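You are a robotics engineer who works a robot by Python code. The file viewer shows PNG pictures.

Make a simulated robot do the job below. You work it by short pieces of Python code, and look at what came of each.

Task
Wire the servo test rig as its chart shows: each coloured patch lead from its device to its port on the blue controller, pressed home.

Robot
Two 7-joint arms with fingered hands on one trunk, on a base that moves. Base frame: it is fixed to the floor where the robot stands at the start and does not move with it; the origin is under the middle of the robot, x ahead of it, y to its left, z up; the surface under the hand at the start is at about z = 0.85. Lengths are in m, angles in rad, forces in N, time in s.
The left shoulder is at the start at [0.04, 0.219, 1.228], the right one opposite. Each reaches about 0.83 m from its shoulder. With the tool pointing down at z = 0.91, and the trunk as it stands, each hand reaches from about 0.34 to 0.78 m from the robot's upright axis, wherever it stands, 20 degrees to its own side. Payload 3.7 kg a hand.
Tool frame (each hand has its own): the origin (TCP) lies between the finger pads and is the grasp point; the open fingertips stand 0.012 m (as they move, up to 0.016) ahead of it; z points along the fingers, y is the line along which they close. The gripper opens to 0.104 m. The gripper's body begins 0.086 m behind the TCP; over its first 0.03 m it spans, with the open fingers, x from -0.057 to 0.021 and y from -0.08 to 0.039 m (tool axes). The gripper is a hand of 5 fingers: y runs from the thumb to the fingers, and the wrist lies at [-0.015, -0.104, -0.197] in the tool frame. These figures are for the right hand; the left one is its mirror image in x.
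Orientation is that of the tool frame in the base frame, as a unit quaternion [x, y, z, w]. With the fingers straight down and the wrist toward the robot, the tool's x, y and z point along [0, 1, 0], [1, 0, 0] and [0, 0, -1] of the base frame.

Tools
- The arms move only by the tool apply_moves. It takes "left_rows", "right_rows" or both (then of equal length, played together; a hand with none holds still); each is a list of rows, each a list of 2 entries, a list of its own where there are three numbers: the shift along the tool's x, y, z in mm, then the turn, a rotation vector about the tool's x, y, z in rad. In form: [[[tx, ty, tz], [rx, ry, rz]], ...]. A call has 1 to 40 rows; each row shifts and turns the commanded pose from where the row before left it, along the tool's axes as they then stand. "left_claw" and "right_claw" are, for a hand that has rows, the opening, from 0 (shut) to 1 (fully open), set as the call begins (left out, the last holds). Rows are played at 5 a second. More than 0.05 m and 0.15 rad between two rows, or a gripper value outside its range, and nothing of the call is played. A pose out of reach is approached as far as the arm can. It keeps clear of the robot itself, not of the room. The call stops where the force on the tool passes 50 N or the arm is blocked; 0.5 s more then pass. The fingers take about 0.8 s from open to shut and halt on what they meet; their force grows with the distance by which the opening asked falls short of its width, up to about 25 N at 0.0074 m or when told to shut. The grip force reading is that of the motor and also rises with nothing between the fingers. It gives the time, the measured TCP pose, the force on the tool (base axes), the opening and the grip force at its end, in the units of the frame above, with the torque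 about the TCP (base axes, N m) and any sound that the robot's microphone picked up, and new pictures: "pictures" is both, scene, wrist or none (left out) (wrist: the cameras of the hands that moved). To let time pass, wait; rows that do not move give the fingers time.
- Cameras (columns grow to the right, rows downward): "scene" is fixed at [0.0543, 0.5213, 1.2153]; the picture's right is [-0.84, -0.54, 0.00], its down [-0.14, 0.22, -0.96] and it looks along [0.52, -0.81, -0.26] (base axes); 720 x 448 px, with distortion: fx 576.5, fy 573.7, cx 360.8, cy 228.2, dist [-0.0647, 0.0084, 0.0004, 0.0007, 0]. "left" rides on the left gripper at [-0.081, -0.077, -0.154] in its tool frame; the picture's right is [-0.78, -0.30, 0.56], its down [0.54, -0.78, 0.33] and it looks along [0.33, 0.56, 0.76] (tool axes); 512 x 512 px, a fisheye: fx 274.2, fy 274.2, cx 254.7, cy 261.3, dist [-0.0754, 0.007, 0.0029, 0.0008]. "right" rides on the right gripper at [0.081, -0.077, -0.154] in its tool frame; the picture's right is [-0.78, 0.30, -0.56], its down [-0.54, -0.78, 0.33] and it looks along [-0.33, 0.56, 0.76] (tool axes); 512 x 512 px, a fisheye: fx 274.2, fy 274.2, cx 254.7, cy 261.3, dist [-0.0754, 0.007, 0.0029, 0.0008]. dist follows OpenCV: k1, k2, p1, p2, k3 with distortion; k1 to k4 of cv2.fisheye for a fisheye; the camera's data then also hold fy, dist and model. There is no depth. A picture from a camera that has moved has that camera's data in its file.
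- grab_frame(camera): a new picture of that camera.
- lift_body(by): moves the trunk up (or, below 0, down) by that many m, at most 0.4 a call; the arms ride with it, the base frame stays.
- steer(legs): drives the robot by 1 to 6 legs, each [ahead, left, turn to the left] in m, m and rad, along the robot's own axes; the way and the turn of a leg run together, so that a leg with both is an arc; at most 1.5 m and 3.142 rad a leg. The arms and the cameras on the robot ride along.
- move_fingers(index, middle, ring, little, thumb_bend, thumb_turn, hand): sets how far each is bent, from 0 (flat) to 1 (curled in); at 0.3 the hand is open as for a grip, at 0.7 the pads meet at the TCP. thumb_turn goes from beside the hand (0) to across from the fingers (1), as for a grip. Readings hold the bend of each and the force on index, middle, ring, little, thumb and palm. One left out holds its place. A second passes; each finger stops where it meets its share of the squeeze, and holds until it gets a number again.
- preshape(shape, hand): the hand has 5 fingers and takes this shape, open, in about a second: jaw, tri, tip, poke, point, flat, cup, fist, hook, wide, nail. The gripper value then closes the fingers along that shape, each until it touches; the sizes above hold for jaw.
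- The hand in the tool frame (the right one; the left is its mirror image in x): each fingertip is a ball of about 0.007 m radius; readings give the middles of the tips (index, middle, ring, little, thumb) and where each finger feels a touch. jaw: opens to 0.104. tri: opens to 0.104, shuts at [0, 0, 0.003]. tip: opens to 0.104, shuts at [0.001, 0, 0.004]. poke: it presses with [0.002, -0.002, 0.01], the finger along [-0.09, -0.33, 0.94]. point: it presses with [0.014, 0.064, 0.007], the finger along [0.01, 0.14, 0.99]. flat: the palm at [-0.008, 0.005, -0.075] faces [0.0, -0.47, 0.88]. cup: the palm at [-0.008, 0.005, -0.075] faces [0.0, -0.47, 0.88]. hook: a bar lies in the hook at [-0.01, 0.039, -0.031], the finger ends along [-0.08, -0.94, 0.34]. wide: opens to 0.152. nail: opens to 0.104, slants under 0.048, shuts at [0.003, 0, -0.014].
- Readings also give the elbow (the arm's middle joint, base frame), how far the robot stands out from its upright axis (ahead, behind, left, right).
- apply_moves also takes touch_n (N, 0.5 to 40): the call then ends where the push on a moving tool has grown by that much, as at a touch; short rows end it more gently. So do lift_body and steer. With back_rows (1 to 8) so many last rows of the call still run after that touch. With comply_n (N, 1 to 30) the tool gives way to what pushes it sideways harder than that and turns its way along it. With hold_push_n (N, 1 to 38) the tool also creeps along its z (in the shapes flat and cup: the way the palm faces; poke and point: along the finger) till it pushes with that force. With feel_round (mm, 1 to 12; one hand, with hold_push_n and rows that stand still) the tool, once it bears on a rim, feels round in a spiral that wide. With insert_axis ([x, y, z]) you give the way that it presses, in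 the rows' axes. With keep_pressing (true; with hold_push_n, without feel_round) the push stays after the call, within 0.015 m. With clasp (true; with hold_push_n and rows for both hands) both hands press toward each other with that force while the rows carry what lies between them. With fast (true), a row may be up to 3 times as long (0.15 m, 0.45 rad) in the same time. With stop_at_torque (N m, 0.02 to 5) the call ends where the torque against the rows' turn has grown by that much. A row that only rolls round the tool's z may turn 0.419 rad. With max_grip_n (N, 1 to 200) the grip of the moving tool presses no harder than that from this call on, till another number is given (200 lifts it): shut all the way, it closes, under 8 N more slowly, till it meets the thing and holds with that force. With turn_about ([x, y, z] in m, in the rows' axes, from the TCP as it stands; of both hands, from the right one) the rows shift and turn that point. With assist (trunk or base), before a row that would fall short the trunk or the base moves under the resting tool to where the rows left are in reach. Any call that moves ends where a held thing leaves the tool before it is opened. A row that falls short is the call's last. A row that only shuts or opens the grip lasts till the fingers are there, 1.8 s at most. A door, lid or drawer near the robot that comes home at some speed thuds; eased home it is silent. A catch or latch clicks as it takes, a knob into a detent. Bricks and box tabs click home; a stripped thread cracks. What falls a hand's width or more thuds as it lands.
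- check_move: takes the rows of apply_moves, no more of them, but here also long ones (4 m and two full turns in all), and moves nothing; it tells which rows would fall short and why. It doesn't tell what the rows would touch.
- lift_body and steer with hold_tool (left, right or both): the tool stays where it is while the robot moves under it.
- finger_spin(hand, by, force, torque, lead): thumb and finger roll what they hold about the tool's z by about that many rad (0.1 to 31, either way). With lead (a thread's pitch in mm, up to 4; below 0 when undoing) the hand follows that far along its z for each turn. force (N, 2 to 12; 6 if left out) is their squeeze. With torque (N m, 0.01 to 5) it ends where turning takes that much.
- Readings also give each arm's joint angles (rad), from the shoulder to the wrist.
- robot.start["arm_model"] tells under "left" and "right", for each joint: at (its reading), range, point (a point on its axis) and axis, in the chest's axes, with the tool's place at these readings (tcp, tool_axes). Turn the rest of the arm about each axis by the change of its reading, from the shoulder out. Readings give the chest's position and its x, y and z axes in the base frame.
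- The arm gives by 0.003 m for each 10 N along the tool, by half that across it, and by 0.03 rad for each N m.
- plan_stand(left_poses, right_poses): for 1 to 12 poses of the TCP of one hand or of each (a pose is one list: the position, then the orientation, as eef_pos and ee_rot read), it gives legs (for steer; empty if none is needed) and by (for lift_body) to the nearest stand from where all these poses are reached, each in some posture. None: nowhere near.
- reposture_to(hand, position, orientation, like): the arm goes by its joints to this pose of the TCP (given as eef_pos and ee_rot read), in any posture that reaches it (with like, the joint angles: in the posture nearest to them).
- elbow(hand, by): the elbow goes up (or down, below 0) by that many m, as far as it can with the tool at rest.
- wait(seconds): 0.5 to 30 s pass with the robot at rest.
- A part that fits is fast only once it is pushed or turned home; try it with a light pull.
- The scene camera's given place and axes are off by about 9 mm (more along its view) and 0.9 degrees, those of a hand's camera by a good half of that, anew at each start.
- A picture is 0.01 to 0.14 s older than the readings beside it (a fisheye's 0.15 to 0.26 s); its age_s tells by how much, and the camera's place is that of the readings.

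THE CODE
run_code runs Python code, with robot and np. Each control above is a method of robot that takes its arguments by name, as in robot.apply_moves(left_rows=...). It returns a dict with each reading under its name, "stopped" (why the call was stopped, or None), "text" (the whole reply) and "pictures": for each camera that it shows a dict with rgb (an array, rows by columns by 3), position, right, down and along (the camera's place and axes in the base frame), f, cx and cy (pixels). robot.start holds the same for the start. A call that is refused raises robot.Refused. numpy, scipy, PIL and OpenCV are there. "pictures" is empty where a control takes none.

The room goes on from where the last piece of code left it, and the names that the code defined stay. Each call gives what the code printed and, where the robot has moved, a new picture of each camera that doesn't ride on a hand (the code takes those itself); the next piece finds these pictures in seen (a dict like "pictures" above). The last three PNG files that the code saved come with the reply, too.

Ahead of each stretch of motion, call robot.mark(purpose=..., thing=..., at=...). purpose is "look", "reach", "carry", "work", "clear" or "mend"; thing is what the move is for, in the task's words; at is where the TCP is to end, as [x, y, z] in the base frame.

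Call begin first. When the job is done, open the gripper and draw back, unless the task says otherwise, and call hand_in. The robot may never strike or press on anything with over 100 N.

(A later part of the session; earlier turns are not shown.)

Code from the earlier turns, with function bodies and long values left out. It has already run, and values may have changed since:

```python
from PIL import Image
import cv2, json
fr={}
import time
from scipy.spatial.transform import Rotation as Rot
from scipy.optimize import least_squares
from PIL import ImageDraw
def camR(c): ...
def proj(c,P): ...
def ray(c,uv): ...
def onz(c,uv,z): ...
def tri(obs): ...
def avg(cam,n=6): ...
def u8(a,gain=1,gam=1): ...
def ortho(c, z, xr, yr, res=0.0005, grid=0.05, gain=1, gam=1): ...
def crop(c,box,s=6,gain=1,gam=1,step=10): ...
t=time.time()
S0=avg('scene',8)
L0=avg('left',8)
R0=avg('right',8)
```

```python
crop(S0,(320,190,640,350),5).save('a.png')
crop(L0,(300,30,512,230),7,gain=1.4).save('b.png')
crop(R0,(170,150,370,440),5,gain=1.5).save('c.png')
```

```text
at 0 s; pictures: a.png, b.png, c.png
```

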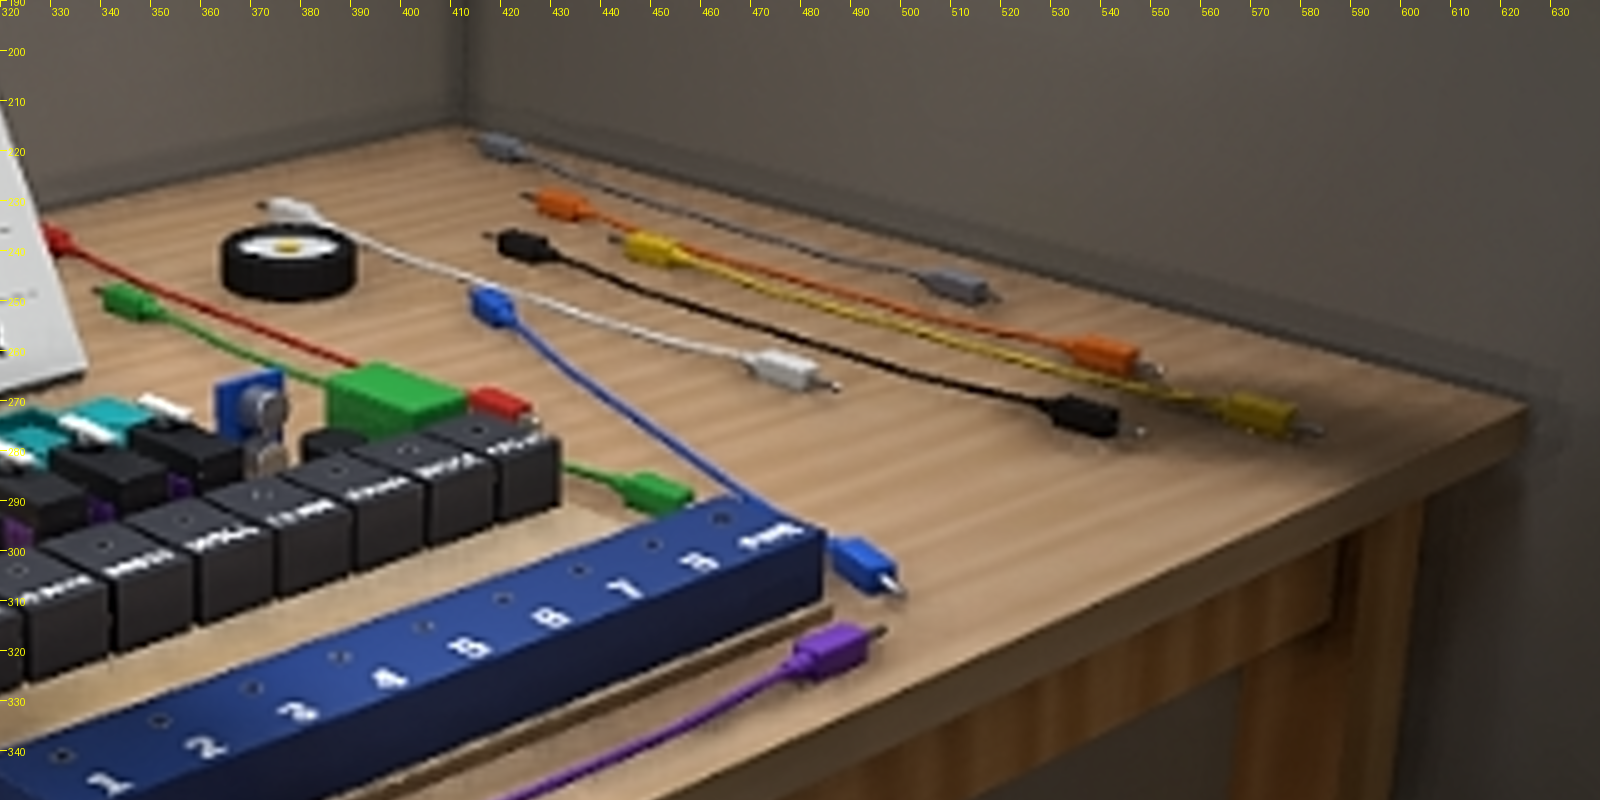

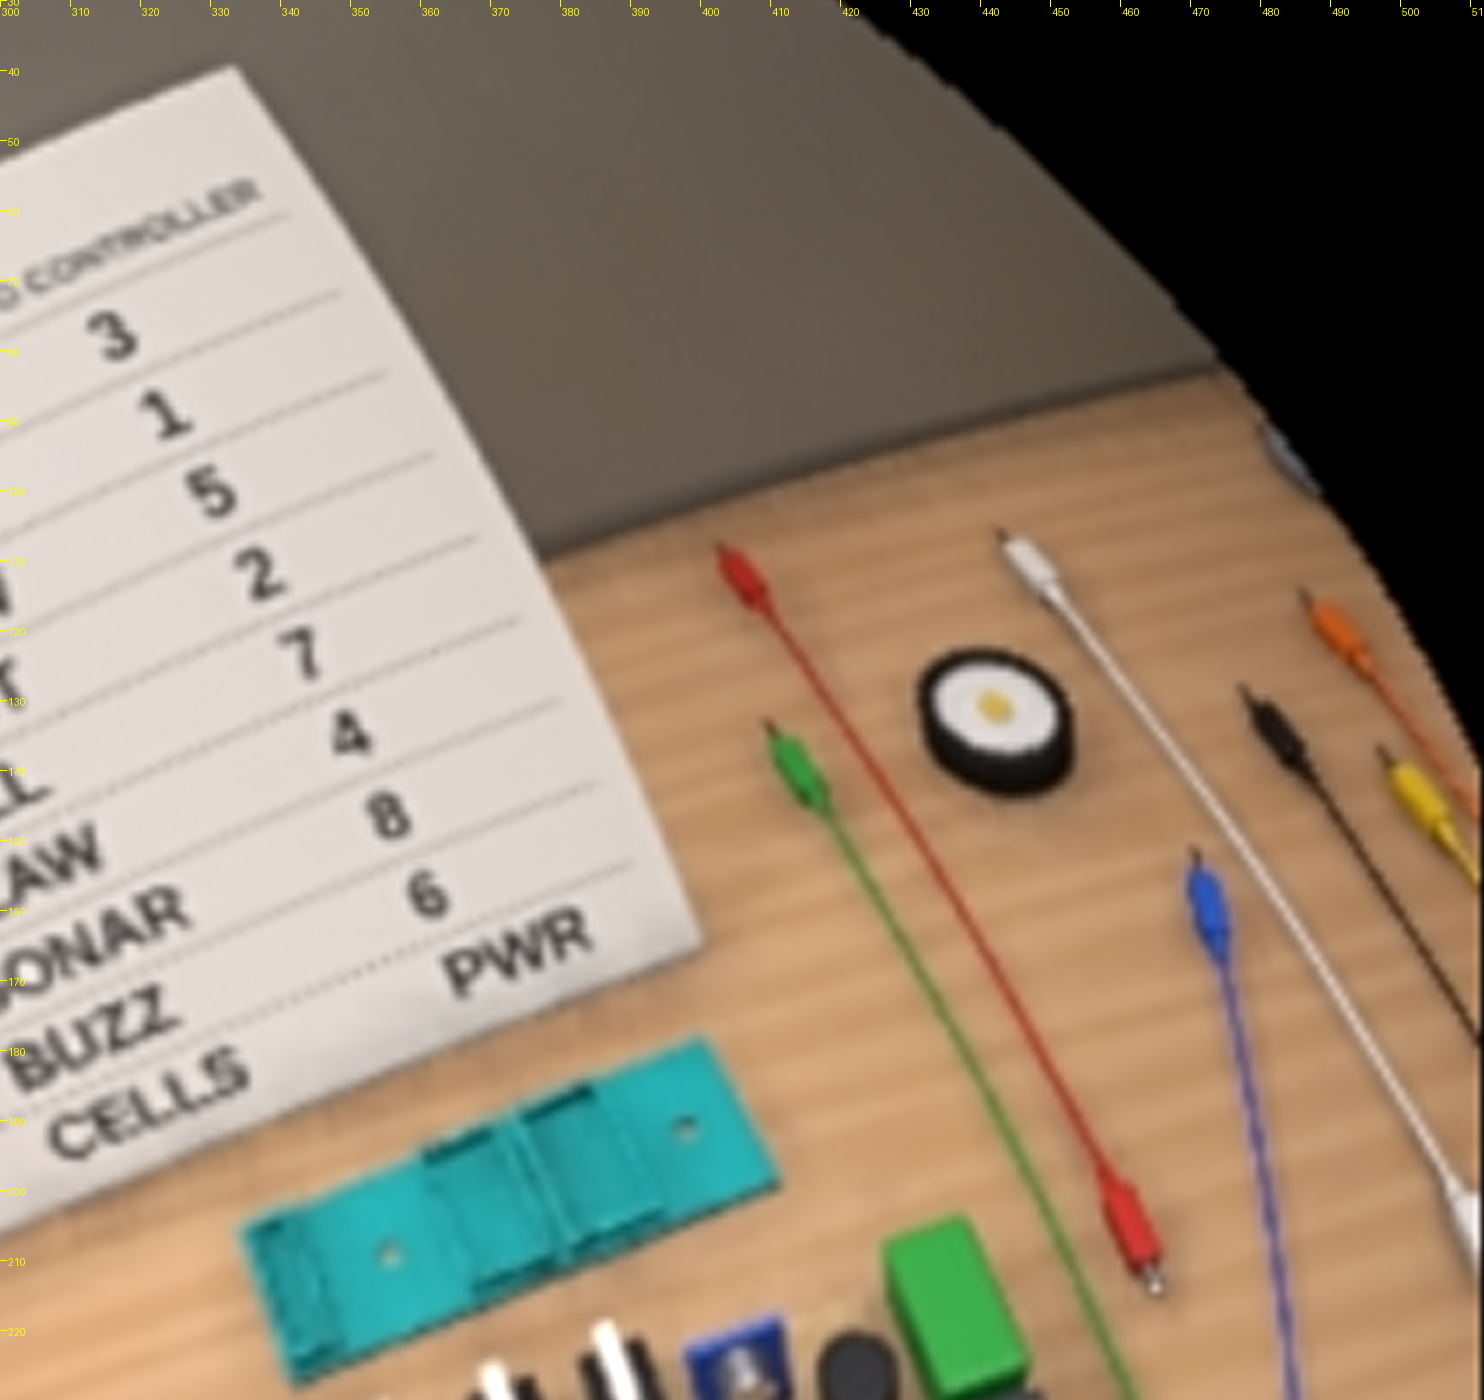

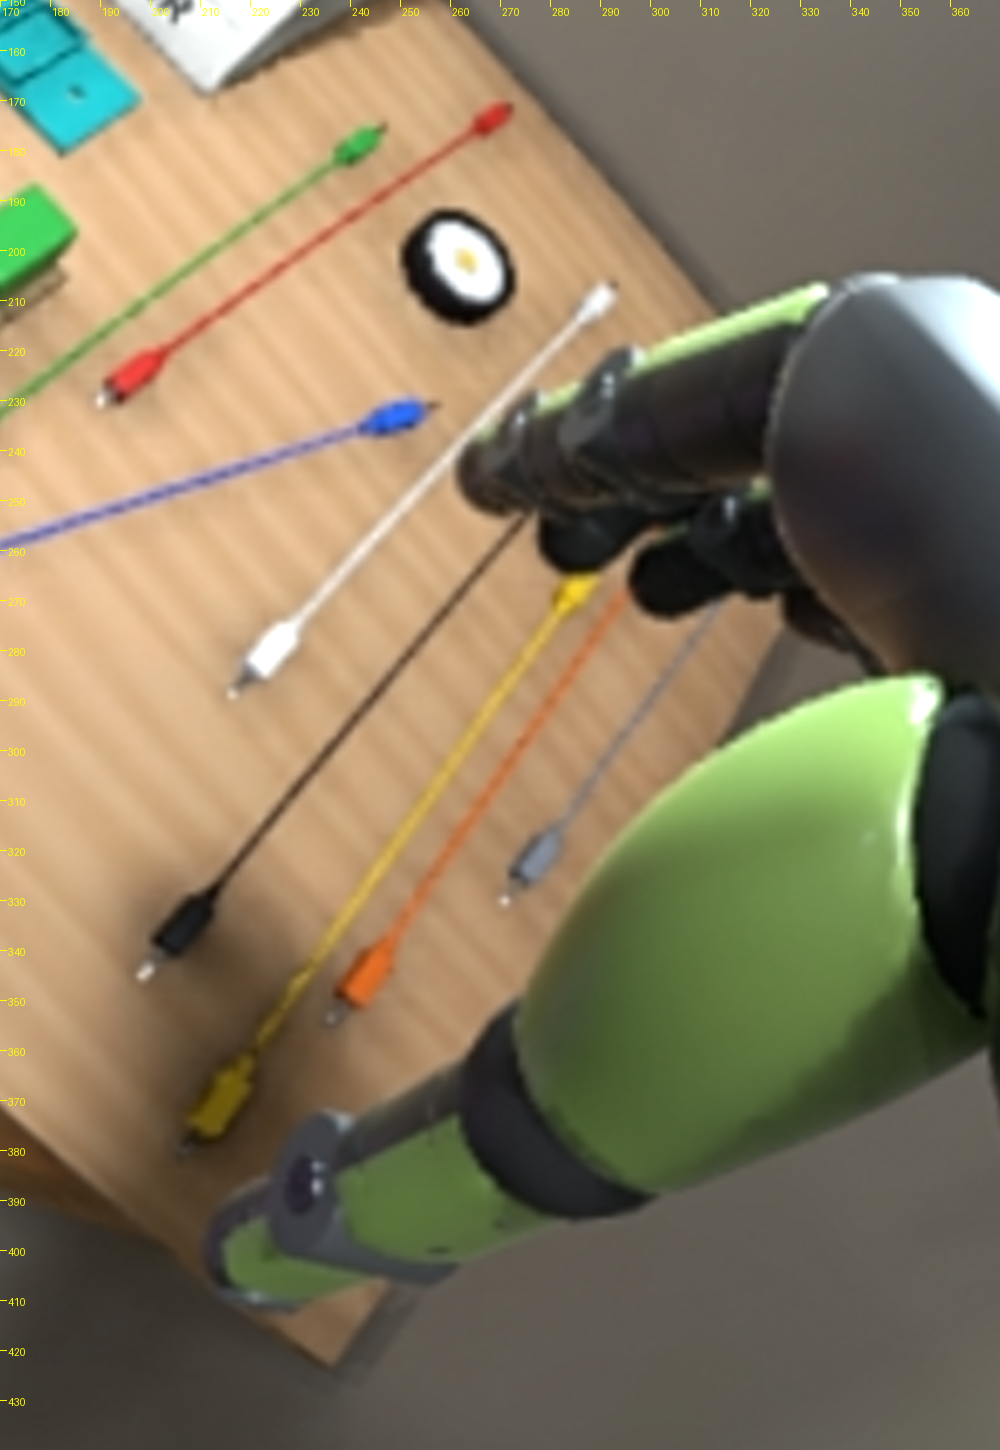

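```python
def cp(o,s): return lambda x,y:(o[0]+x/s,o[1]+y/s)
OBS=[]  # (cam dict, camname, feature name, uv, sigma)
def add(c,cn,f,d,sig=0.3):
    for k,v in d.items(): OBS.append((c,cn,k,np.array(f(*v)),sig))
def rowd(p,l): return {p+str(i+1):v for i,v in enumerate(l) if v is not None}
f=cp((245,250),6)
add(S0,'scene',f,rowd('C',[(524,547),(641,504),(753,465),(857,427),(958,391),(1053,358),(1145,324),(1233,293),(1316,262)]))
add(S0,'scene',f,rowd('D',[(252,391),(365,356),(471,323),(573,293),(670,263),(763,234),(853,206),(938,181),(1021,156)]))
add(S0,'scene',f,dict(cBL=(421,553),cFL=(538,621),cFR=(1440,277),purpleA=(501,824),purpleB=(1449,420),blueA=(1487,318),greenA=(1238,233)),0.5)
f=cp((290,200),7)
add(L0,'left',f,rowd('C',[(227,964),(349,939),(476,908),(601,875),(729,838),(854,801),(978,763),(1098,719),(1212,678)]))
add(L0,'left',f,rowd('D',[(171,560),(287,524),(401,489),(515,453),(632,413),(749,376),(864,337),(974,297),(1080,258)]))
add(L0,'left',f,dict(cBL=(159,928),cFL=(177,1080),cFR=(1299,768),cBR=(1258,600),purpleA=(112,1200),purpleB=(1211,921),blueA=(1378,700),greenA=(1274,388)),0.5)
f=cp((10,105),7)
add(R0,'right',f,rowd('C',[(274,295),(314,359),(357,430),(405,505),(457,585),(515,670),(580,761),(650,852),(725,951)]))
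add(R0,'right',f,rowd('D',[(569,147),(613,204),(662,265),(712,331),(771,400),(831,474),(894,553),(964,636),(1038,720)]))
add(R0,'right',f,dict(cBL=(293,243),cFL=(180,305),cFR=(682,1078),cBR=(809,975),purpleA=(84,343),purpleB=(542,1084),blueA=(795,1187),greenA=(1015,977),teal1=(1036,250),teal2=(1227,443)),0.5)
f=cp((320,190),5)
add(S0,'scene',f,dict(greyB=(498,147),orangeB=(560,205),blackB=(523,245),yellowB=(650,248),whiteB=(290,212),blueB=(490,305),greenB=(126,301),redA=(499,403),
    whiteA=(785,370),blackA=(1086,416),yellowA=(1262,414),orangeA=(1105,355),greyA=(958,287),hub=(289,246),chartBR=(87,370),tabFR=(1532,406)),0.5)
f=cp((300,30),7)
add(L0,'left',f,dict(orangeB=(1335,626),blackB=(1275,729),yellowB=(1419,794),whiteB=(1029,563),blueB=(1206,899),greenB=(794,766),redB=(740,576),redA=(1133,1226),hub=(995,708),chartBR=(706,943),teal1=(391,1253),teal2=(687,1129),chartTR=(235,63)),0.5)
f=cp((170,150),5)
add(R0,'right',f,dict(whiteB=(597,301),blueB=(400,415),greenB=(359,145),redB=(493,118),redA=(131,377),whiteA=(270,650),blackA=(182,927),yellowA=(219,1106),orangeA=(365,977),greyA=(534,860),hub=(465,260),chartBR=(209,94),tabFR=(331,1366)),0.5)
add(S0,'scene',lambda x,y:(x,y),dict(chartTR=(289.5,123.5),chartTL=(69,141.5),chartBL=(119,324)),0.8)
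add(L0,'left',lambda x,y:(x/2-.25,y/2-.25),dict(chartTL=(340,271),chartBL=(479,463)),0.8)
add(R0,'right',lambda x,y:(x/2-.25,y/2-.25),dict(chartTL=(388,10),chartTR=(612,174),chartBL=(238,155)),0.8)
def corr(c,e):
    R=camR(c); R=Rot.from_matrix(R).as_matrix(); R2=R@Rot.from_rotvec(e[3:]).as_matrix()
    d=dict(c); d['position']=c['position']+R@e[:3]; d['right'],d['down'],d['along']=R2.T
    return d
def rigpt(g,name):
    x,y,yaw,p,dr,zc,zd,off=g
    i=int(name[1:])-1
    u=np.array([np.sin(yaw),-np.cos(yaw),0]); v=np.array([np.cos(yaw),np.sin(yaw),0])
    P=np.array([x,y,0])+u*p*(i-4)
    if name[0]=='D': return P+v*dr+u*off+[0,0,zd]
    return P+[0,0,zc]
isrig=lambda n:len(n)==2 and n[0] in 'CD' and n[1].isdigit()
free=sorted({o[2] for o in OBS if not isrig(o[2])})
init={n:tri([(o[0],o[3]) for o in OBS if o[2]==n])[0] for n in free}
x0=np.r_[np.zeros(18),[0.425,-0.13,-0.26,0.034,0.11,0.88,0.88,0],np.concatenate([init[n] for n in free])]
def res(x):
    E=dict(scene=x[:6],left=x[6:12],right=x[12:18]); g=x[18:26]; P=dict(zip(free,x[26:].reshape(-1,3)))
    cc={}
    r=[]
    for c,cn,n,uv,s in OBS:
        if id(c) not in cc: cc[id(c)]=corr(c,E[cn])
        r+=list((proj(cc[id(c)],rigpt(g,n) if isrig(n) else P[n])-uv)/s)
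    r+=list(E['scene']/[.005,.005,.008,.009,.009,.009])
    for k in('left','right'): r+=list(E[k]/[.003,.003,.005,.006,.006,.006])
    zs=np.array([P[n][2] for n in free if n[-1] in 'AB' and n[0]!='c'])
    r+=list((zs-zs.mean())/0.001)
    return np.array(r)
so=least_squares(res,x0,loss='soft_l1')
x=so.x; np.set_printoptions(precision=4,suppress=True,linewidth=160)
print(np.sqrt(np.mean(res(x)**2))); print(x[:18].reshape(3,6)); G=x[18:26]; print(G,np.degrees(G[2]))
cov=np.linalg.inv(so.jac.T@so.jac); print(np.sqrt(np.diag(cov))[:26])
PT=dict(zip(free,x[26:].reshape(-1,3))); EE=dict(scene=x[:6],left=x[6:12],right=x[12:18])
U=np.array([np.sin(G[2]),-np.cos(G[2]),0]); V=np.array([np.cos(G[2]),np.sin(G[2]),0]); O=np.array([G[0],G[1],0])
uvz=lambda p:np.array([(p-O)@U,(p-O)@V,p[2]])
Sc=corr(S0,EE['scene'])
PT['greyB']=onz(Sc,cp((320,190),5)(498,147),PT['greyA'][2])
PT['tabBR']=onz(Sc,cp((320,190),5)(455,127),PT['tabFR'][2])
for n in PT: print(n,PT[n],uvz(PT[n]))
print('robot',uvz(np.zeros(3)))
```

```text
0.4054046864178067
[[-0.0002 -0.0039 -0.0007  0.0022 -0.016  -0.0014]
 [-0.0011 -0.0015 -0.0003  0.0033 -0.0036  0.0038]
 [-0.002   0.0023  0.0026 -0.0006  0.0012 -0.0023]]
[ 0.4206 -0.1354 -0.2919  0.0317  0.1071  0.8884  0.8881  0.0001] -16.723420806374087
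[0.0037 0.0042 0.0067 0.0019 0.0042 0.0022 0.0026 0.0027 0.0032 0.0039 0.0038 0.0038 0.003  0.0031 0.0033 0.0037 0.0033 0.0036 0.0034 0.0028 0.0043 0.0003
 0.0011 0.0051 0.0052 0.0003]
blackA [ 0.3369 -0.4784  0.8647] [0.3526 0.0186 0.8647]
blackB [ 0.6156 -0.5668  0.8645] [0.3571 0.3109 0.8645]
blueA [ 0.3532 -0.3008  0.8646] [ 0.1778 -0.0169  0.8646]
blueB [ 0.5845 -0.4795  0.8648] [0.2824 0.256  0.8648]
cBL [ 0.4749 -0.0013  0.8871] [-0.1441  0.0134  0.8871]
cBR [ 0.3916 -0.2775  0.8879] [0.1444 0.0131 0.8879]
cFL [0.4365 0.0097 0.8872] [-0.1436 -0.0265  0.8872]
cFR [ 0.3528 -0.2654  0.8881] [ 0.144  -0.0275  0.8881]
chartBL [0.7896 0.0735 0.8603] [-0.3062  0.2933  0.8603]
chartBR [ 0.6787 -0.329   0.8619] [0.1111 0.3029 0.8619]
chartTL [0.9301 0.035  1.1198] [-0.3098  0.4389  1.1198]
chartTR [ 0.8189 -0.3657  1.1214] [0.1059 0.4477 1.1214]
greenA [ 0.4342 -0.3208  0.8648] [0.1737 0.0663 0.8648]
greenB [ 0.7127 -0.4035  0.8644] [0.1727 0.3568 0.8644]
greyA [ 0.4325 -0.6104  0.8645] [0.4515 0.1481 0.8645]
greyB [ 0.7065 -0.715   0.8645] [0.4728 0.4406 0.8645]
hub [ 0.6779 -0.4739  0.8763] [0.2502 0.3438 0.8763]
orangeA [ 0.3528 -0.5534  0.8646] [0.4198 0.0553 0.8646]
orangeB [ 0.6327 -0.6366  0.8644] [0.419  0.3473 0.8644]
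purpleA [0.4192 0.0462 0.8642] [-0.1736 -0.0536  0.8642]
purpleB [ 0.3368 -0.2331  0.8648] [ 0.1177 -0.0521  0.8648]
redA [ 0.5207 -0.3697  0.8652] [0.1956 0.1632 0.8652]
redB [ 0.7969 -0.4596  0.8646] [0.2022 0.4537 0.8646]
tabFR [ 0.2032 -0.5992  0.8584] [ 0.5068 -0.0747  0.8584]
teal1 [ 0.6505 -0.1838  0.8659] [-0.0198  0.2341  0.8659]
teal2 [ 0.6271 -0.279   0.8663] [0.0781 0.2391 0.8663]
whiteA [ 0.4508 -0.4682  0.8647] [0.31   0.1246 0.8647]
whiteB [ 0.7285 -0.5548  0.8648] [0.3131 0.4156 0.8648]
yellowA [ 0.283  -0.5162  0.8647] [ 0.4043 -0.0222  0.8647]
yellowB [ 0.5653 -0.5918  0.8647] [0.3955 0.2699 0.8647]
tabBR [ 0.7565 -0.7614  0.8584] [0.5029 0.5018 0.8584]
robot [-0.0086 -0.4418  0.    ]
at 0 s; pictures: none, as the robot has not moved
```

```python
AM=robot.start['arm_model']
def rotm(a,t):
    a=np.asarray(a,float); a=a/np.linalg.norm(a)
    K=np.array([[0,-a[2],a[1]],[a[2],0,-a[0]],[-a[1],a[0],0]])
    return np.eye(3)+np.sin(t)*K+(1-np.cos(t))*K@K
ARM={}
for h in AM:
    m=AM[h]; ARM[h]=dict(at=np.array(m['at']),rng=np.array(m['range']),pt=np.array(m['point']),ax=np.array(m['axis'])/np.linalg.norm(m['axis'],axis=1)[:,None],tcp=np.array(m['tcp']),R=Rot.from_matrix(np.array(m['tool_axes']).T).as_matrix())
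def fk(h,q):
    m=ARM[h]; R=np.eye(3); t=np.zeros(3); pts=[]; axs=[]
    for i in range(7):
        pts.append(R@m['pt'][i]+t); axs.append(R@m['ax'][i])
        Ri=rotm(m['ax'][i],q[i]-m['at'][i]); t=t+R@(m['pt'][i]-Ri@m['pt'][i]); R=R@Ri
    return R@m['tcp']+t,R@m['R'],np.array(pts),np.array(axs)
for h in ARM:
    p,R,pts,axs=fk(h,ARM[h]['at']); print(h,(pts-p)@R,axs[-1]@R)
    p,R,pts,axs=fk(h,np.zeros(7)); print(pts,axs,p,R)
crop(S0,(150,0,720,448),2,gain=1.6,gam=0.8,step=20).save('a.png')
crop(L0,(330,350,512,512),5,gain=1.6,gam=0.8,step=20).save('b.png')
```

```text
left [[ 0.2087 -0.3811 -0.0558]
 [ 0.2772 -0.381  -0.0559]
 [ 0.2885 -0.2881 -0.0733]
 [ 0.296  -0.0702 -0.1198]
 [ 0.2045 -0.0681 -0.148 ]
 [ 0.015  -0.1044 -0.1972]
 [ 0.015  -0.0713 -0.1533]] [ 0.     -0.6019 -0.7986]
[[ 0.0387  0.1529  0.0003]
 [ 0.0387  0.2214  0.0002]
 [ 0.0388  0.2212 -0.095 ]
 [ 0.0591  0.2208 -0.3171]
 [ 0.0392  0.2207 -0.4107]
 [ 0.0394  0.2203 -0.6099]
 [ 0.0395  0.2202 -0.6648]] [[ 0.     -1.      0.0019]
 [ 1.     -0.0001  0.001 ]
 [-0.0011  0.0019  1.    ]
 [-0.0001 -1.      0.002 ]
 [-0.0012  0.002   1.    ]
 [-0.0001 -1.      0.0019]
 [-0.0014  0.0018  1.    ]] [ 0.0044  0.2049 -0.8302] [[ 0.0001  0.7994 -0.6008]
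 [ 1.     -0.0011 -0.0014]
 [-0.0018 -0.6008 -0.7994]]
right [[ 0.2478 -0.2452 -0.0722]
 [ 0.1792 -0.2452 -0.0721]
 [ 0.1174 -0.2942 -0.1254]
 [-0.0362 -0.3915 -0.2542]
 [-0.0403 -0.2964 -0.2436]
 [-0.0151 -0.1044 -0.1973]
 [-0.015  -0.0713 -0.1533]] [0.     0.6018 0.7986]
[[ 0.0387 -0.1483  0.0009]
 [ 0.0387 -0.2169  0.001 ]
 [ 0.0388 -0.2171 -0.0941]
 [ 0.059  -0.2176 -0.3161]
 [ 0.0391 -0.2177 -0.4098]
 [ 0.0393 -0.2181 -0.609 ]
 [ 0.0393 -0.2181 -0.6639]] [[ 0.     -1.      0.0019]
 [-1.     -0.     -0.001 ]
 [ 0.001  -0.0019 -1.    ]
 [ 0.     -1.      0.0019]
 [ 0.0008 -0.0018 -1.    ]
 [ 0.0001 -1.      0.0018]
 [ 0.0009 -0.0017 -1.    ]] [ 0.0041 -0.2034 -0.8294] [[-0.0001  0.7992 -0.6011]
 [ 1.     -0.001  -0.0014]
 [-0.0017 -0.6011 -0.7992]]
at 0 s; pictures: a.png, b.png
```

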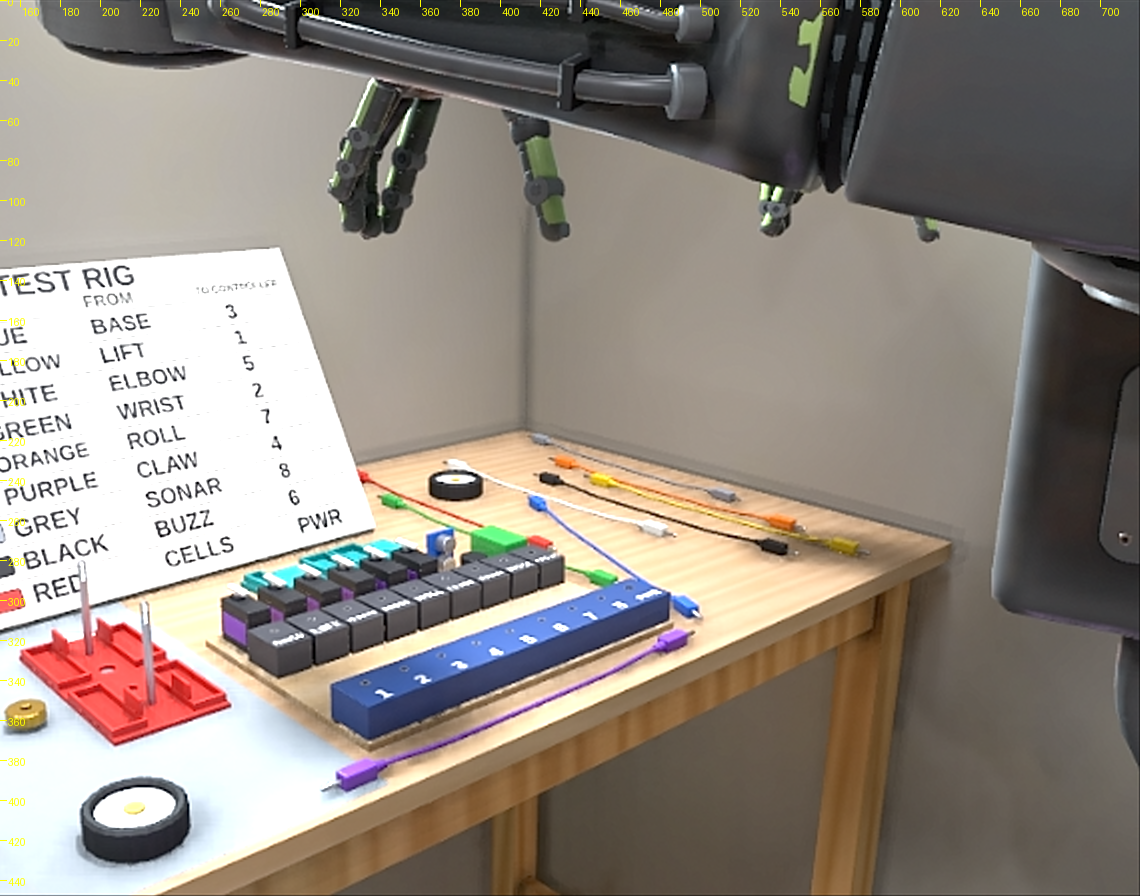

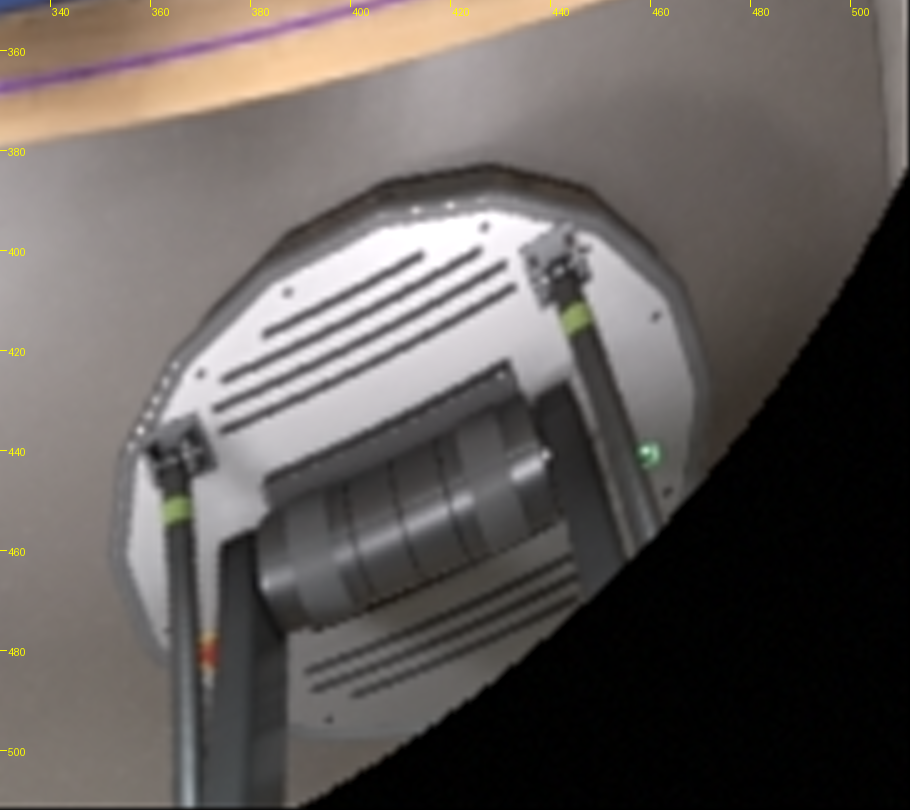

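```python
robot.mark(purpose='reach',thing='blue patch lead',at=[0.353,-0.301,0.863])
r=robot.preshape(shape='tip',hand='right')
print(r['text'])
R1=avg('right',3); S1=avg('scene',3)
crop(R1,(0,0,512,512),2,gain=1.5,gam=0.8,step=20).save('a.png')
crop(S1,(480,50,660,160),6,gain=1.5,gam=0.8).save('b.png')
```

```text
time: 0.9
left_eef_pos: [0.4223, -0.0586, 1.1715]
left_ee_rot: [0.707, 0.707, 0.0, -0.002]
left_contact_force: [0.1, -0.9, 0.1]
left_torque: [0.0, 0.04, -0.04]
left_opening: 0.1036
left_gripper_force: 0.0
left_shape: jaw
left_bend: [0.3, 0.3, 0.3, 0.3, 0.3, 0.97]
left_finger forces: [0.1, 0.0, 0.1, 0.1, 0.1, 0.0]
left_fingertips: [[-0.0058, 0.0579, 0.0028], [0.0115, 0.0588, 0.0048], [0.0279, 0.0596, 0.0], [0.0427, 0.0567, -0.0194], [0.0006, -0.0588, 0.0023]]
left_joint angles: [1.754, 0.122, -1.281, 1.819, 1.164, -1.883, 1.566]
left_elbow: [0.3501, 0.2405, 1.292]
right_eef_pos: [0.286, -0.4004, 1.1542]
right_ee_rot: [0.707, 0.707, 0.0, -0.001]
right_contact_force: [-1.1, -0.1, 0.1]
right_torque: [-0.02, 0.04, -0.03]
right_opening: 0.1035
right_gripper_force: 0.1
right_shape: tip
right_bend: [0.31, 0.9, 0.92, 0.92, 0.3, 0.97]
right_finger forces: [0.0, 0.0, 0.0, 0.0, 0.1, 0.0]
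right_fingertips: [[-0.0003, 0.0577, 0.0033], [-0.0088, -0.0045, -0.0418], [-0.0251, -0.0082, -0.0505], [-0.0359, -0.0081, -0.0568], [0.0009, -0.0587, 0.0021]]
right_joint angles: [0.742, 2.435, -0.67, 2.36, 2.061, -0.698, 0.201]
right_elbow: [-0.1054, -0.4363, 1.4119]
trunk travel left (down, up): [-0.465, 0.006]
robot x, y, heading: [0.001, 0.0026, -0.003]
stands out: [0.499, 0.294, 0.299, 0.512]
chest position: [0.0007, -0.003, 1.2276]
chest axes: [[1.0, 0.0, -0.001], [0.0, 1.0, 0.0019], [0.001, -0.0019, 1.0]]
at 1 s; pictures: scene, a.png, b.png
```

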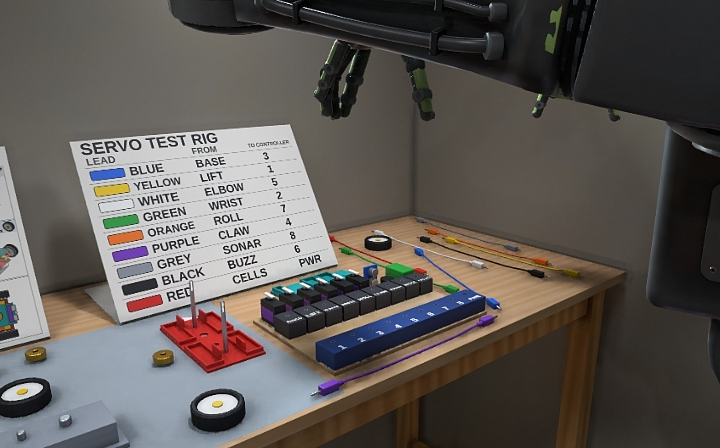

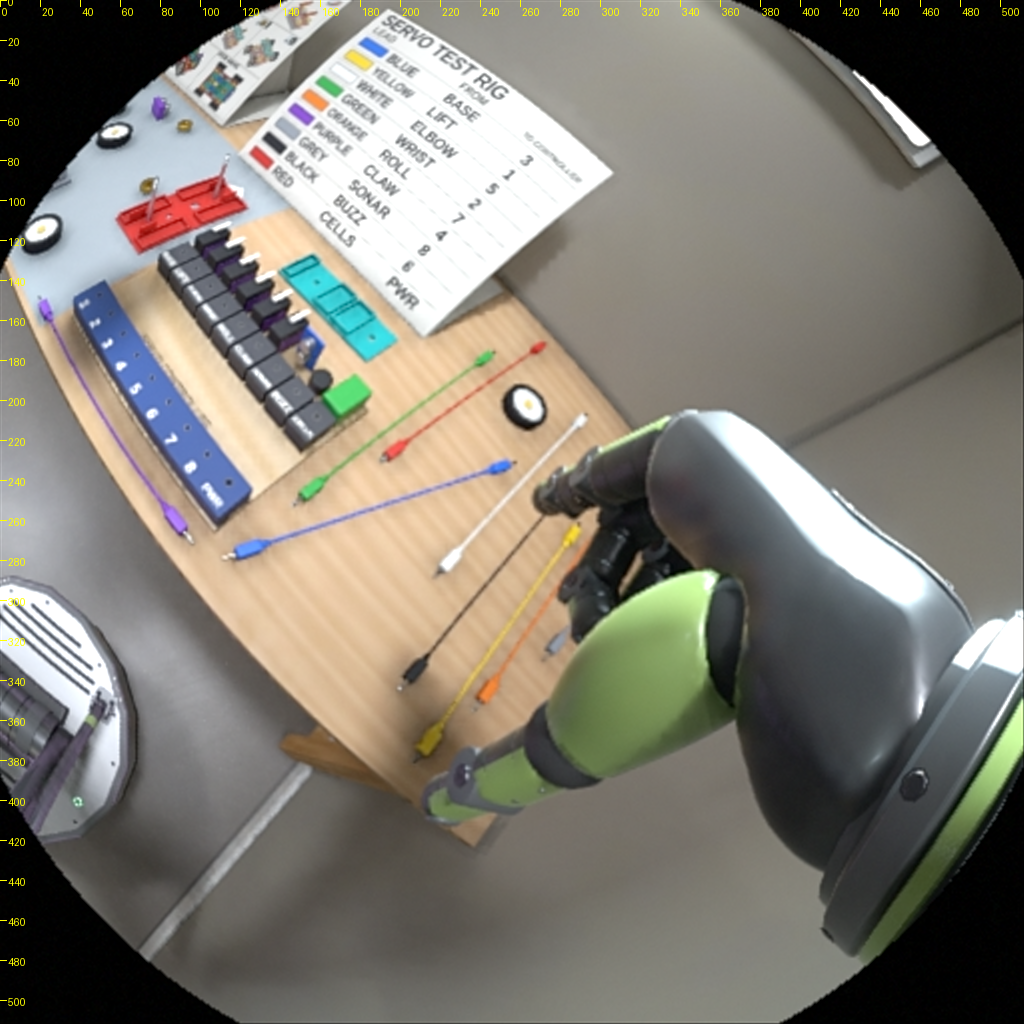

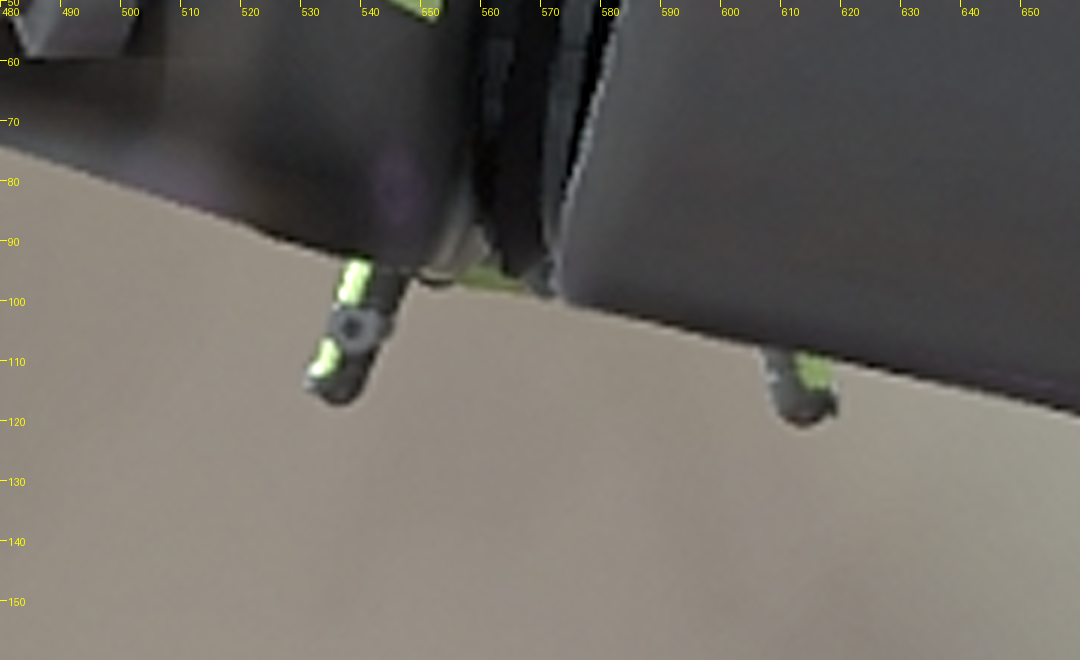

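```python
Rc=corr(R0,EE['right'])
for p in [(312,768),(230,855),(142,955)]:
    print('wall foot',[uvz(onz(Rc,(p[0]/2,p[1]/2),z)) for z in (0,0.08)])
for p in [(648,295),(665,150),(660,308)]:
    rr=ray(Sc,p); print('trunk',[Sc['position']+rr*(y-Sc['position'][1])/rr[1] for y in (0.12,0.05)])
Z=np.array([0,0,1.])
def W(u,v,z): return O+U*u+V*v+Z*z
def dirw(a): # angle from +u toward +v, degrees
    return U*np.cos(np.radians(a))+V*np.sin(np.radians(a))
def toolR(yang,lean):
    # y horizontal along yang; lean>0: hand body leans to the tool's +x side (that side is down)
    y=dirw(yang); z=-Z; x=np.cross(y,z); a=np.radians(lean)
    z2=z*np.cos(a)-x*np.sin(a); x2=np.cross(y,z2)
    return np.stack([x2,y,z2],1)
def ik(h,p,R,q0,it=80):
    q=np.array(q0,float); rng=ARM[h]['rng']
    for i in range(it):
        pp,RR,pts,axs=fk(h,q)
        e=np.r_[p-pp,0.3*Rot.from_matrix(R@RR.T).as_rotvec()]
        if np.linalg.norm(e)<1e-4: return q,True
        J=np.vstack([np.cross(axs,pp-pts).T,0.3*axs.T])
        act=np.ones(7,bool)
        for k in range(3):
            Ja=J*act; dq=Ja.T@np.linalg.solve(Ja@Ja.T+1e-4*np.eye(6),e)
            bad=((q<=rng[:,0]+0.0301)&(dq<0))|((q>=rng[:,1]-0.0301)&(dq>0))
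            if not bad.any(): break
            act&=~bad
        dq*=min(1,0.4/max(np.abs(dq).max(),1e-9))
        q=np.clip(q+dq,rng[:,0]+0.03,rng[:,1]-0.03)
    return q,False
def chest(u0,v0,hd,z=1.2276):
    f=dirw(90+hd); return W(u0,v0,z),np.stack([f,np.cross(Z,f),Z],1)
rs=np.random.RandomState(0)
def sols(h,p,R,ch,n=14):
    c,Rc_=ch; out=[]; rng=ARM[h]['rng']
    for k in range(n):
        q,ok=ik(h,Rc_.T@(p-c),Rc_.T@R,rs.uniform(rng[:,0],rng[:,1]),50)
        if ok:
            pts=fk(h,q)[2]; out.append((q,uvz(c+Rc_@pts[3]),np.minimum(q-rng[:,0],rng[:,1]-q).min()))
    return out
zt=0.861
cands={'blueB A':('right',W(.282,.256,zt),toolR(180-21,45)),'greenB A':('right',W(.173,.357,zt),toolR(180,45)),'redB A':('right',W(.202,.454,zt),toolR(180,45)),
'whiteA A':('right',W(.31,.125,zt),toolR(0,45)),'yellowA A':('right',W(.404,-.022,zt),toolR(0,45)),'orangeA A':('right',W(.42,.055,zt),toolR(0,45)),'greyA A':('right',W(.452,.148,zt),toolR(0,45)),
'D1':('right',W(-.128,.108,.9),toolR(80,-45)),'D9':('right',W(.128,.108,.9),toolR(80,-45)),
'C1':('left',W(-.128,0,.9),toolR(0,-50)),'C9':('left',W(.128,0,.9),toolR(0,-50))}
t=time.time()
for st in [(-0.009,-0.442,16.7,1.2276),(0,-0.38,25,1.2),(0,-0.34,25,1.2)]:
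    print(st); ch=chest(*st)
    for k,(h,p,R) in cands.items():
        s=sols(h,p,R,ch)
        wr=p+R@np.array([-0.015 if h=='right' else 0.015,-0.104,-0.197]); sh=ch[0]+ch[1]@ARM[h]['pt'][1]
        s.sort(key=lambda a:-a[2])
        print('  ',k,len(s),'d=%.3f'%np.linalg.norm(wr-sh),*( (np.round(s[0][0],2),np.round(s[0][1],2),round(s[0][2],2)) if s else ()))
print(time.time()-t)
```

```text
wall foot [array([ 0.5399, -0.0305,  0.    ]), array([ 0.5214, -0.0379,  0.08  ])]
wall foot [array([ 0.5265, -0.3569,  0.    ]), array([ 0.5089, -0.3443,  0.08  ])]
wall foot [array([ 0.5234, -0.7818,  0.    ]), array([ 0.5059, -0.7431,  0.08  ])]
trunk [array([0.0924, 0.12  , 1.0761]), array([0.099 , 0.05  , 1.0511])]
trunk [array([0.0938, 0.12  , 1.1735]), array([0.1006, 0.05  , 1.1655])]
trunk [array([0.084 , 0.12  , 1.0686]), array([0.0891, 0.05  , 1.0423])]
(-0.009, -0.442, 16.7, 1.2276)
   blueB A 11 d=0.513 [ 0.35  0.87 -0.29  1.28  1.21 -0.58 -1.4 ] [ 0.39 -0.19  1.04] 1.23
   greenB A 0 d=0.618
   redB A 0 d=0.712
   whiteA A 0 d=0.635
   yellowA A 5 d=0.512 [ 1.4  -0.05  2.09  1.29  0.47  1.08 -2.24] [ 0.1  -0.04  1.16] 0.35
   orangeA A 12 d=0.584 [ 1.19  0.14  1.71  0.73  0.8   1.47 -2.26] [ 0.17 -0.05  1.11] 0.53
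   greyA A 0 d=0.676
   D1 5 d=0.422 [ 0.72  0.56 -1.1   1.75  0.14 -0.94  1.97] [ 0.28 -0.12  1.03] 0.76
   D9 11 d=0.386 [ 0.69  1.32 -1.25  1.91  0.19 -0.35  2.2 ] [ 0.46 -0.19  1.16] 0.6
   C1 7 d=0.378 [ 1.29  0.63 -1.89  1.94  0.19 -0.37  0.02] [-0.47 -0.27  1.15] 0.57
   C9 4 d=0.457 [ 0.84 -0.08 -1.52  1.59  0.2  -0.83 -0.34] [-0.26 -0.23  1.02] 0.32
(0, -0.38, 25, 1.2)
   blueB A 9 d=0.428 [-0.02  0.46  0.6   1.72  0.88 -1.08 -1.56] [ 0.31 -0.18  0.92] 0.79
   greenB A 6 d=0.527 [ 0.61  0.24  0.73  1.2   0.64 -1.39 -2.17] [ 0.18 -0.05  0.96] 0.62
   redB A 0 d=0.622
   whiteA A 6 d=0.542 [ 1.45  0.01  2.1   1.09  0.43  1.36 -2.11] [0.07 0.04 1.15] 0.41
   yellowA A 12 d=0.424 [ 0.97 -0.17  1.57  1.74 -1.9  -1.26  0.31] [ 0.04 -0.03  1.02] 0.23
   orangeA A 6 d=0.495 [ 1.19  0.02  1.74  1.38 -2.23 -1.21  0.57] [0.08 0.02 1.08] 0.42
   greyA A 6 d=0.587 [ 1.23  0.37  1.79  0.69 -2.41 -1.46  0.83] [0.19 0.05 1.1 ] 0.46
   D1 6 d=0.340 [ 1.06  0.8  -1.6   2.1   0.07 -1.18  2.52] [0.29 0.02 1.08] 0.42
   D9 9 d=0.300 [-0.13  0.    0.7   2.25  0.74 -1.39  0.39] [ 0.2  -0.27  0.88] 0.26
   C1 5 d=0.339 [ 0.7   0.6  -1.19  2.1  -2.36  0.73  2.16] [-0.44 -0.34  1.  ] 0.41
   C9 5 d=0.416 [ 1.08 -0.16 -1.78  1.78  0.2  -0.91  0.  ] [-0.27 -0.16  1.05] 0.24
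(0, -0.34, 25, 1.2)
   blueB A 8 d=0.396 [ 1.14  1.64 -1.84  1.87 -0.44 -0.24  0.95] [ 0.47 -0.08  1.2 ] 0.65
   greenB A 12 d=0.490 [ 0.27  0.99 -0.28  1.41  1.53 -0.65 -1.66] [ 0.39 -0.04  1.04] 1.1
   redB A 8 d=0.585 [ 0.75  0.55  0.32  0.72  1.02 -1.13 -2.21] [0.25 0.04 1.02] 0.69
   whiteA A 6 d=0.505 [ 1.35 -0.15  1.9   1.33  0.68  1.31 -2.29] [0.02 0.05 1.13] 0.25
   yellowA A 9 d=0.391 [ 0.79 -0.22  1.46  1.89 -1.72 -1.35  0.2 ] [ 0.04 -0.03  0.98] 0.19
   orangeA A 12 d=0.461 [ 0.69 -0.01  1.21  1.57 -1.63 -1.62  0.31] [ 0.11 -0.02  0.96] 0.38
   greyA A 9 d=0.552 [ 1.13  0.22  1.62  1.02 -2.16 -1.39  0.63] [0.14 0.07 1.07] 0.61
   D1 3 d=0.314 [ 0.21  0.45 -0.68  2.2  -0.11 -1.27  1.75] [ 0.27 -0.09  0.92] 0.32
   D9 7 d=0.270 [ 1.04  1.7  -1.9   2.36 -0.45 -0.58  2.83] [ 0.48 -0.1   1.21] 0.15
   C1 8 d=0.304 [ 0.85  0.72 -1.43  2.23 -2.56  0.63  2.46] [-0.47 -0.31  1.04] 0.28
   C9 3 d=0.388 [ 0.12 -0.21 -1.2   1.9   0.03 -1.11 -1.09] [-0.16 -0.32  0.9 ] 0.19
9.889864921569824
at 1 s; pictures: none, as the robot has not moved
```

```python
from scipy.spatial.transform import Slerp, RotationSpline
from scipy.interpolate import CubicSpline, PchipInterpolator
ST=dict(r)
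LOG=[]
def upd(r):
    global ST
    if 'left_eef_pos' in r: ST=dict(r); LOG.append({k:v for k,v in r.items() if k!='pictures'})
    return r
def pose(h,s=None):
    s=s or ST
    return np.array(s[h+'_eef_pos'],float),Rot.from_quat(s[h+'_ee_rot']).as_matrix()
def pl(p,R): return list(map(float,p))+list(map(float,Rot.from_matrix(R).as_quat()))
print(ST['right_ee_rot'],ST['right_eef_pos'],ST['right_fingertips'])
RP=[pl(c[1],c[2]) for k,c in cands.items() if c[0]=='right']; LP=[pl(c[1],c[2]) for k,c in cands.items() if c[0]=='left']
print(robot.plan_stand(left_poses=LP,right_poses=RP)['text'])
RP2=[pl(c[1],c[2]) for k,c in cands.items() if c[0]=='right' and k[:3] not in('red','gre') or k=='greenB A']
print(robot.plan_stand(left_poses=LP,right_poses=RP2)['text'])
def poses2rows(p0,R0,P,Rs):
    rows=[]
    for p,R in zip(P,Rs):
        rows.append([list(map(float,R0.T@(p-p0)*1000)),list(map(float,Rot.from_matrix(R0.T@R).as_rotvec()))]); p0,R0=p,R
    return rows
p0,Rr=pose('right'); c=cands['blueB A']
print(robot.check_move(right_rows=poses2rows(p0,Rr,[c[1]+[0,0,.1],c[1]],[c[2],c[2]]))['text'])
print(uvz(np.array(ST['right_elbow'])),uvz(p0),uvz(pose('left')[0]))
```

```text
[0.707, 0.707, 0.0, -0.001] [0.286, -0.4004, 1.1542] [[-0.0003, 0.0577, 0.0033], [-0.0088, -0.0045, -0.0418], [-0.0251, -0.0082, -0.0505], [-0.0359, -0.0081, -0.0568], [0.0009, -0.0587, 0.0021]]
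legs: [[0.15, -0.15, 0.0]]
by: 0.0
legs: [[0.15, -0.075, 0.0]]
by: 0.0
every row is in reach
right fingertips at the last pose, as now bent (base frame): [[0.622, -0.434, 0.861], [0.563, -0.467, 0.899], [0.565, -0.474, 0.916], [0.568, -0.477, 0.928], [0.549, -0.526, 0.862]]
[ 0.4395 -0.4172  1.4119] [ 0.2925 -0.0527  1.1542] [-0.074  -0.0205  1.1715]
at 1 s; pictures: scene
```

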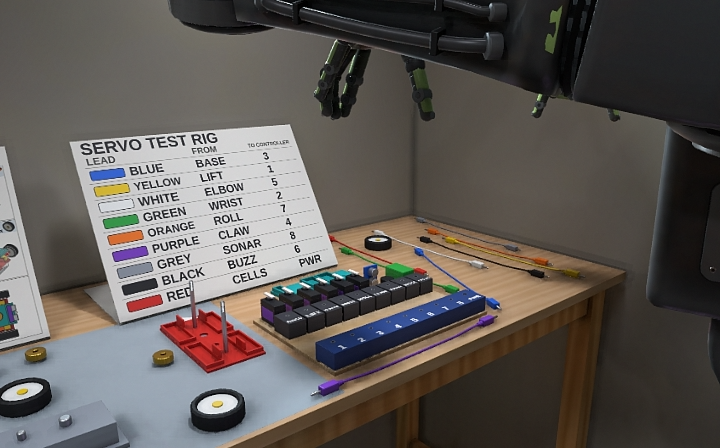

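```python
def path(p0,R0,vias,n=None,step=0.04,rstep=0.13,ramp=(3,3)):
    P=np.array([p0]+[v[0] for v in vias]); Rs=Rot.from_matrix([R0]+[v[1] for v in vias])
    d=np.maximum(np.linalg.norm(np.diff(P,axis=0),axis=1)/step,(Rs[:-1].inv()*Rs[1:]).magnitude()/rstep); d=np.maximum(d,1e-3)
    s=np.r_[0,np.cumsum(d)]
    fp=PchipInterpolator(s,np.c_[(P-O)@U,(P-O)@V,P[:,2]]); fr_=RotationSpline(s,Rs) if len(s)>2 else Slerp(s,Rs)
    ss=np.linspace(0,s[-1],400); ss[-1]=s[-1]; pp=fp(ss); rr=fr_(ss)
    dd=np.maximum(np.linalg.norm(np.diff(pp,axis=0),axis=1)/step,(rr[:-1].inv()*rr[1:]).magnitude()/rstep)+1e-9
    L=np.r_[0,np.cumsum(dd)]
    def prof(n):
        k=np.arange(n); return np.minimum(1,np.minimum((k+1)/(ramp[0]+1),(n-k)/(ramp[1]+1)))
    if n is None:
        n=1
        while prof(n).sum()<L[-1]: n+=1
    w=np.cumsum(prof(n)); w=w/w[-1]*L[-1]
    sk=np.clip(np.interp(w,L,ss),0,s[-1])
    return [W(*a) for a in fp(sk)],list(fr_(sk).as_matrix())
def brief(r,hs=('left','right')):
    print('t',r.get('time'),'stopped:',r['stopped'])
    known=set(robot.start.keys())
    for ln in r['text'].split('\n'):
        if ln.split(':')[0] not in known: print('  >',ln)
    for h in hs:
        p,R=pose(h,r)
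        print(' ',h,'uvz',uvz(p),'F',np.round(np.array([U,V,Z])@r[h+'_contact_force'],1),'T',np.round(np.array([U,V,Z])@r[h+'_torque'],2),'open',r[h+'_opening'],'grip',r[h+'_gripper_force'],'ff',r[h+'_finger forces'],'\n     q',r[h+'_joint angles'],'elbow',np.round(uvz(np.array(r[h+'_elbow'])),3),'tips',r[h+'_fingertips'][0],r[h+'_fingertips'][4])
def plan(left=None,right=None,n=None,**kw):
    tg={h:v for h,v in (('left',left),('right',right)) if v}
    if n is None: n=max(len(path(*pose(h),v,**kw)[0]) for h,v in tg.items())
    return {h+'_rows':poses2rows(*pose(h),*path(*pose(h),v,n=n,**kw)) for h,v in tg.items()}
def chk(rows):
    print({k:len(v) for k,v in rows.items()},robot.check_move(**rows)['text'])
def go(rows,quiet=False,**kw):
    r=upd(robot.apply_moves(**rows,**kw))
    if not quiet: brief(r,[k[:-5] for k in rows])
    return r
def curchest(s=None):
    s=s or ST; return np.array(s['chest position']),Rot.from_matrix(np.array(s['chest axes']).T).as_matrix()
def simarm(h,rows,q=None,show=3):
    c,Rc_=curchest(); q=np.array(ST[h+'_joint angles'] if q is None else q); p,R=pose(h); out=[]
    for i,(t,rv) in enumerate(rows):
        p=p+R@np.array(t)/1000; R=R@Rot.from_rotvec(rv).as_matrix()
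        q,ok=ik(h,Rc_.T@(p-c),Rc_.T@R,q); e=uvz(c+Rc_@fk(h,q)[2][3]); out.append(e)
        if i%show==0 or i==len(rows)-1 or not ok: print('   ',i,ok,np.round(q,2),'elbow',np.round(e,3),'tcp',np.round(uvz(p),3))
    return q
robot.mark(purpose='reach',thing='blue patch lead',at=list(map(float,W(.282,.256,.861))))
r=upd(robot.steer(legs=[[0.087,0.04,0.0]]))
brief(r); print(r['robot x, y, heading'],r['chest position'],r['chest axes'],r['stands out'],uvz(np.array(r['chest position'])))
S2=avg('scene',3);L2=avg('left',3);R2=avg('right',3)
def overlay(c,box,s,pts,**kw):
    im=crop(c,box,s,**kw); d=ImageDraw.Draw(im)
    for p in pts:
        x,y=(proj(c,p)-box[:2])*s; d.ellipse([x-2,y-2,x+2,y+2],outline=(255,0,0))
    return im
holes=[rigpt(G,a+str(i)) for a in 'CD' for i in range(1,10)]
def boxof(c,pts,m=15):
    uv=proj(c,np.array(pts)); return tuple(int(v) for v in np.r_[uv.min(0)-m,uv.max(0)+m])
c=corr(L2,EE['left']); overlay(c,boxof(c,holes),5,holes,gain=1.4).save('a.png')
c=corr(R2,EE['right']); overlay(c,boxof(c,holes),5,holes,gain=1.4).save('b.png')
```

```text
t 2.6 stopped: None
  left uvz [-0.135   0.0521  1.1704] F [ 0.4  0.2 -0.4] T [ 0.04 -0.01  0.  ] open 0.1037 grip 0.0 ff [0.0, 0.0, 0.0, 0.1, 0.0, 0.0] 
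     q [1.754, 0.12, -1.281, 1.819, 1.164, -1.885, 1.569] elbow [-0.398 -0.103  1.293] tips [-0.0058, 0.0579, 0.0028] [0.0006, -0.0588, 0.0023]
  right uvz [0.2312 0.0195 1.154 ] F [ 0.8 -0.7 -0.2] T [-0.01 -0.    0.02] open 0.1041 grip 0.0 ff [0.0, 0.0, 0.0, 0.1, 0.1, 0.1] 
     q [0.744, 2.433, -0.674, 2.358, 2.063, -0.7, 0.195] elbow [ 0.377 -0.35   1.411] tips [-0.0002, 0.0582, 0.0023] [-0.0005, -0.0599, 0.0011]
[0.086, 0.0371, -0.002] [0.0887, 0.0383, 1.2284] [[1.0, -0.0011, -0.0027], [0.0011, 1.0, 0.001], [0.0027, -0.001, 1.0]] [0.5, 0.293, 0.299, 0.511] [-0.0708 -0.3679  1.2284]
at 3 s; pictures: scene, a.png, b.png
```

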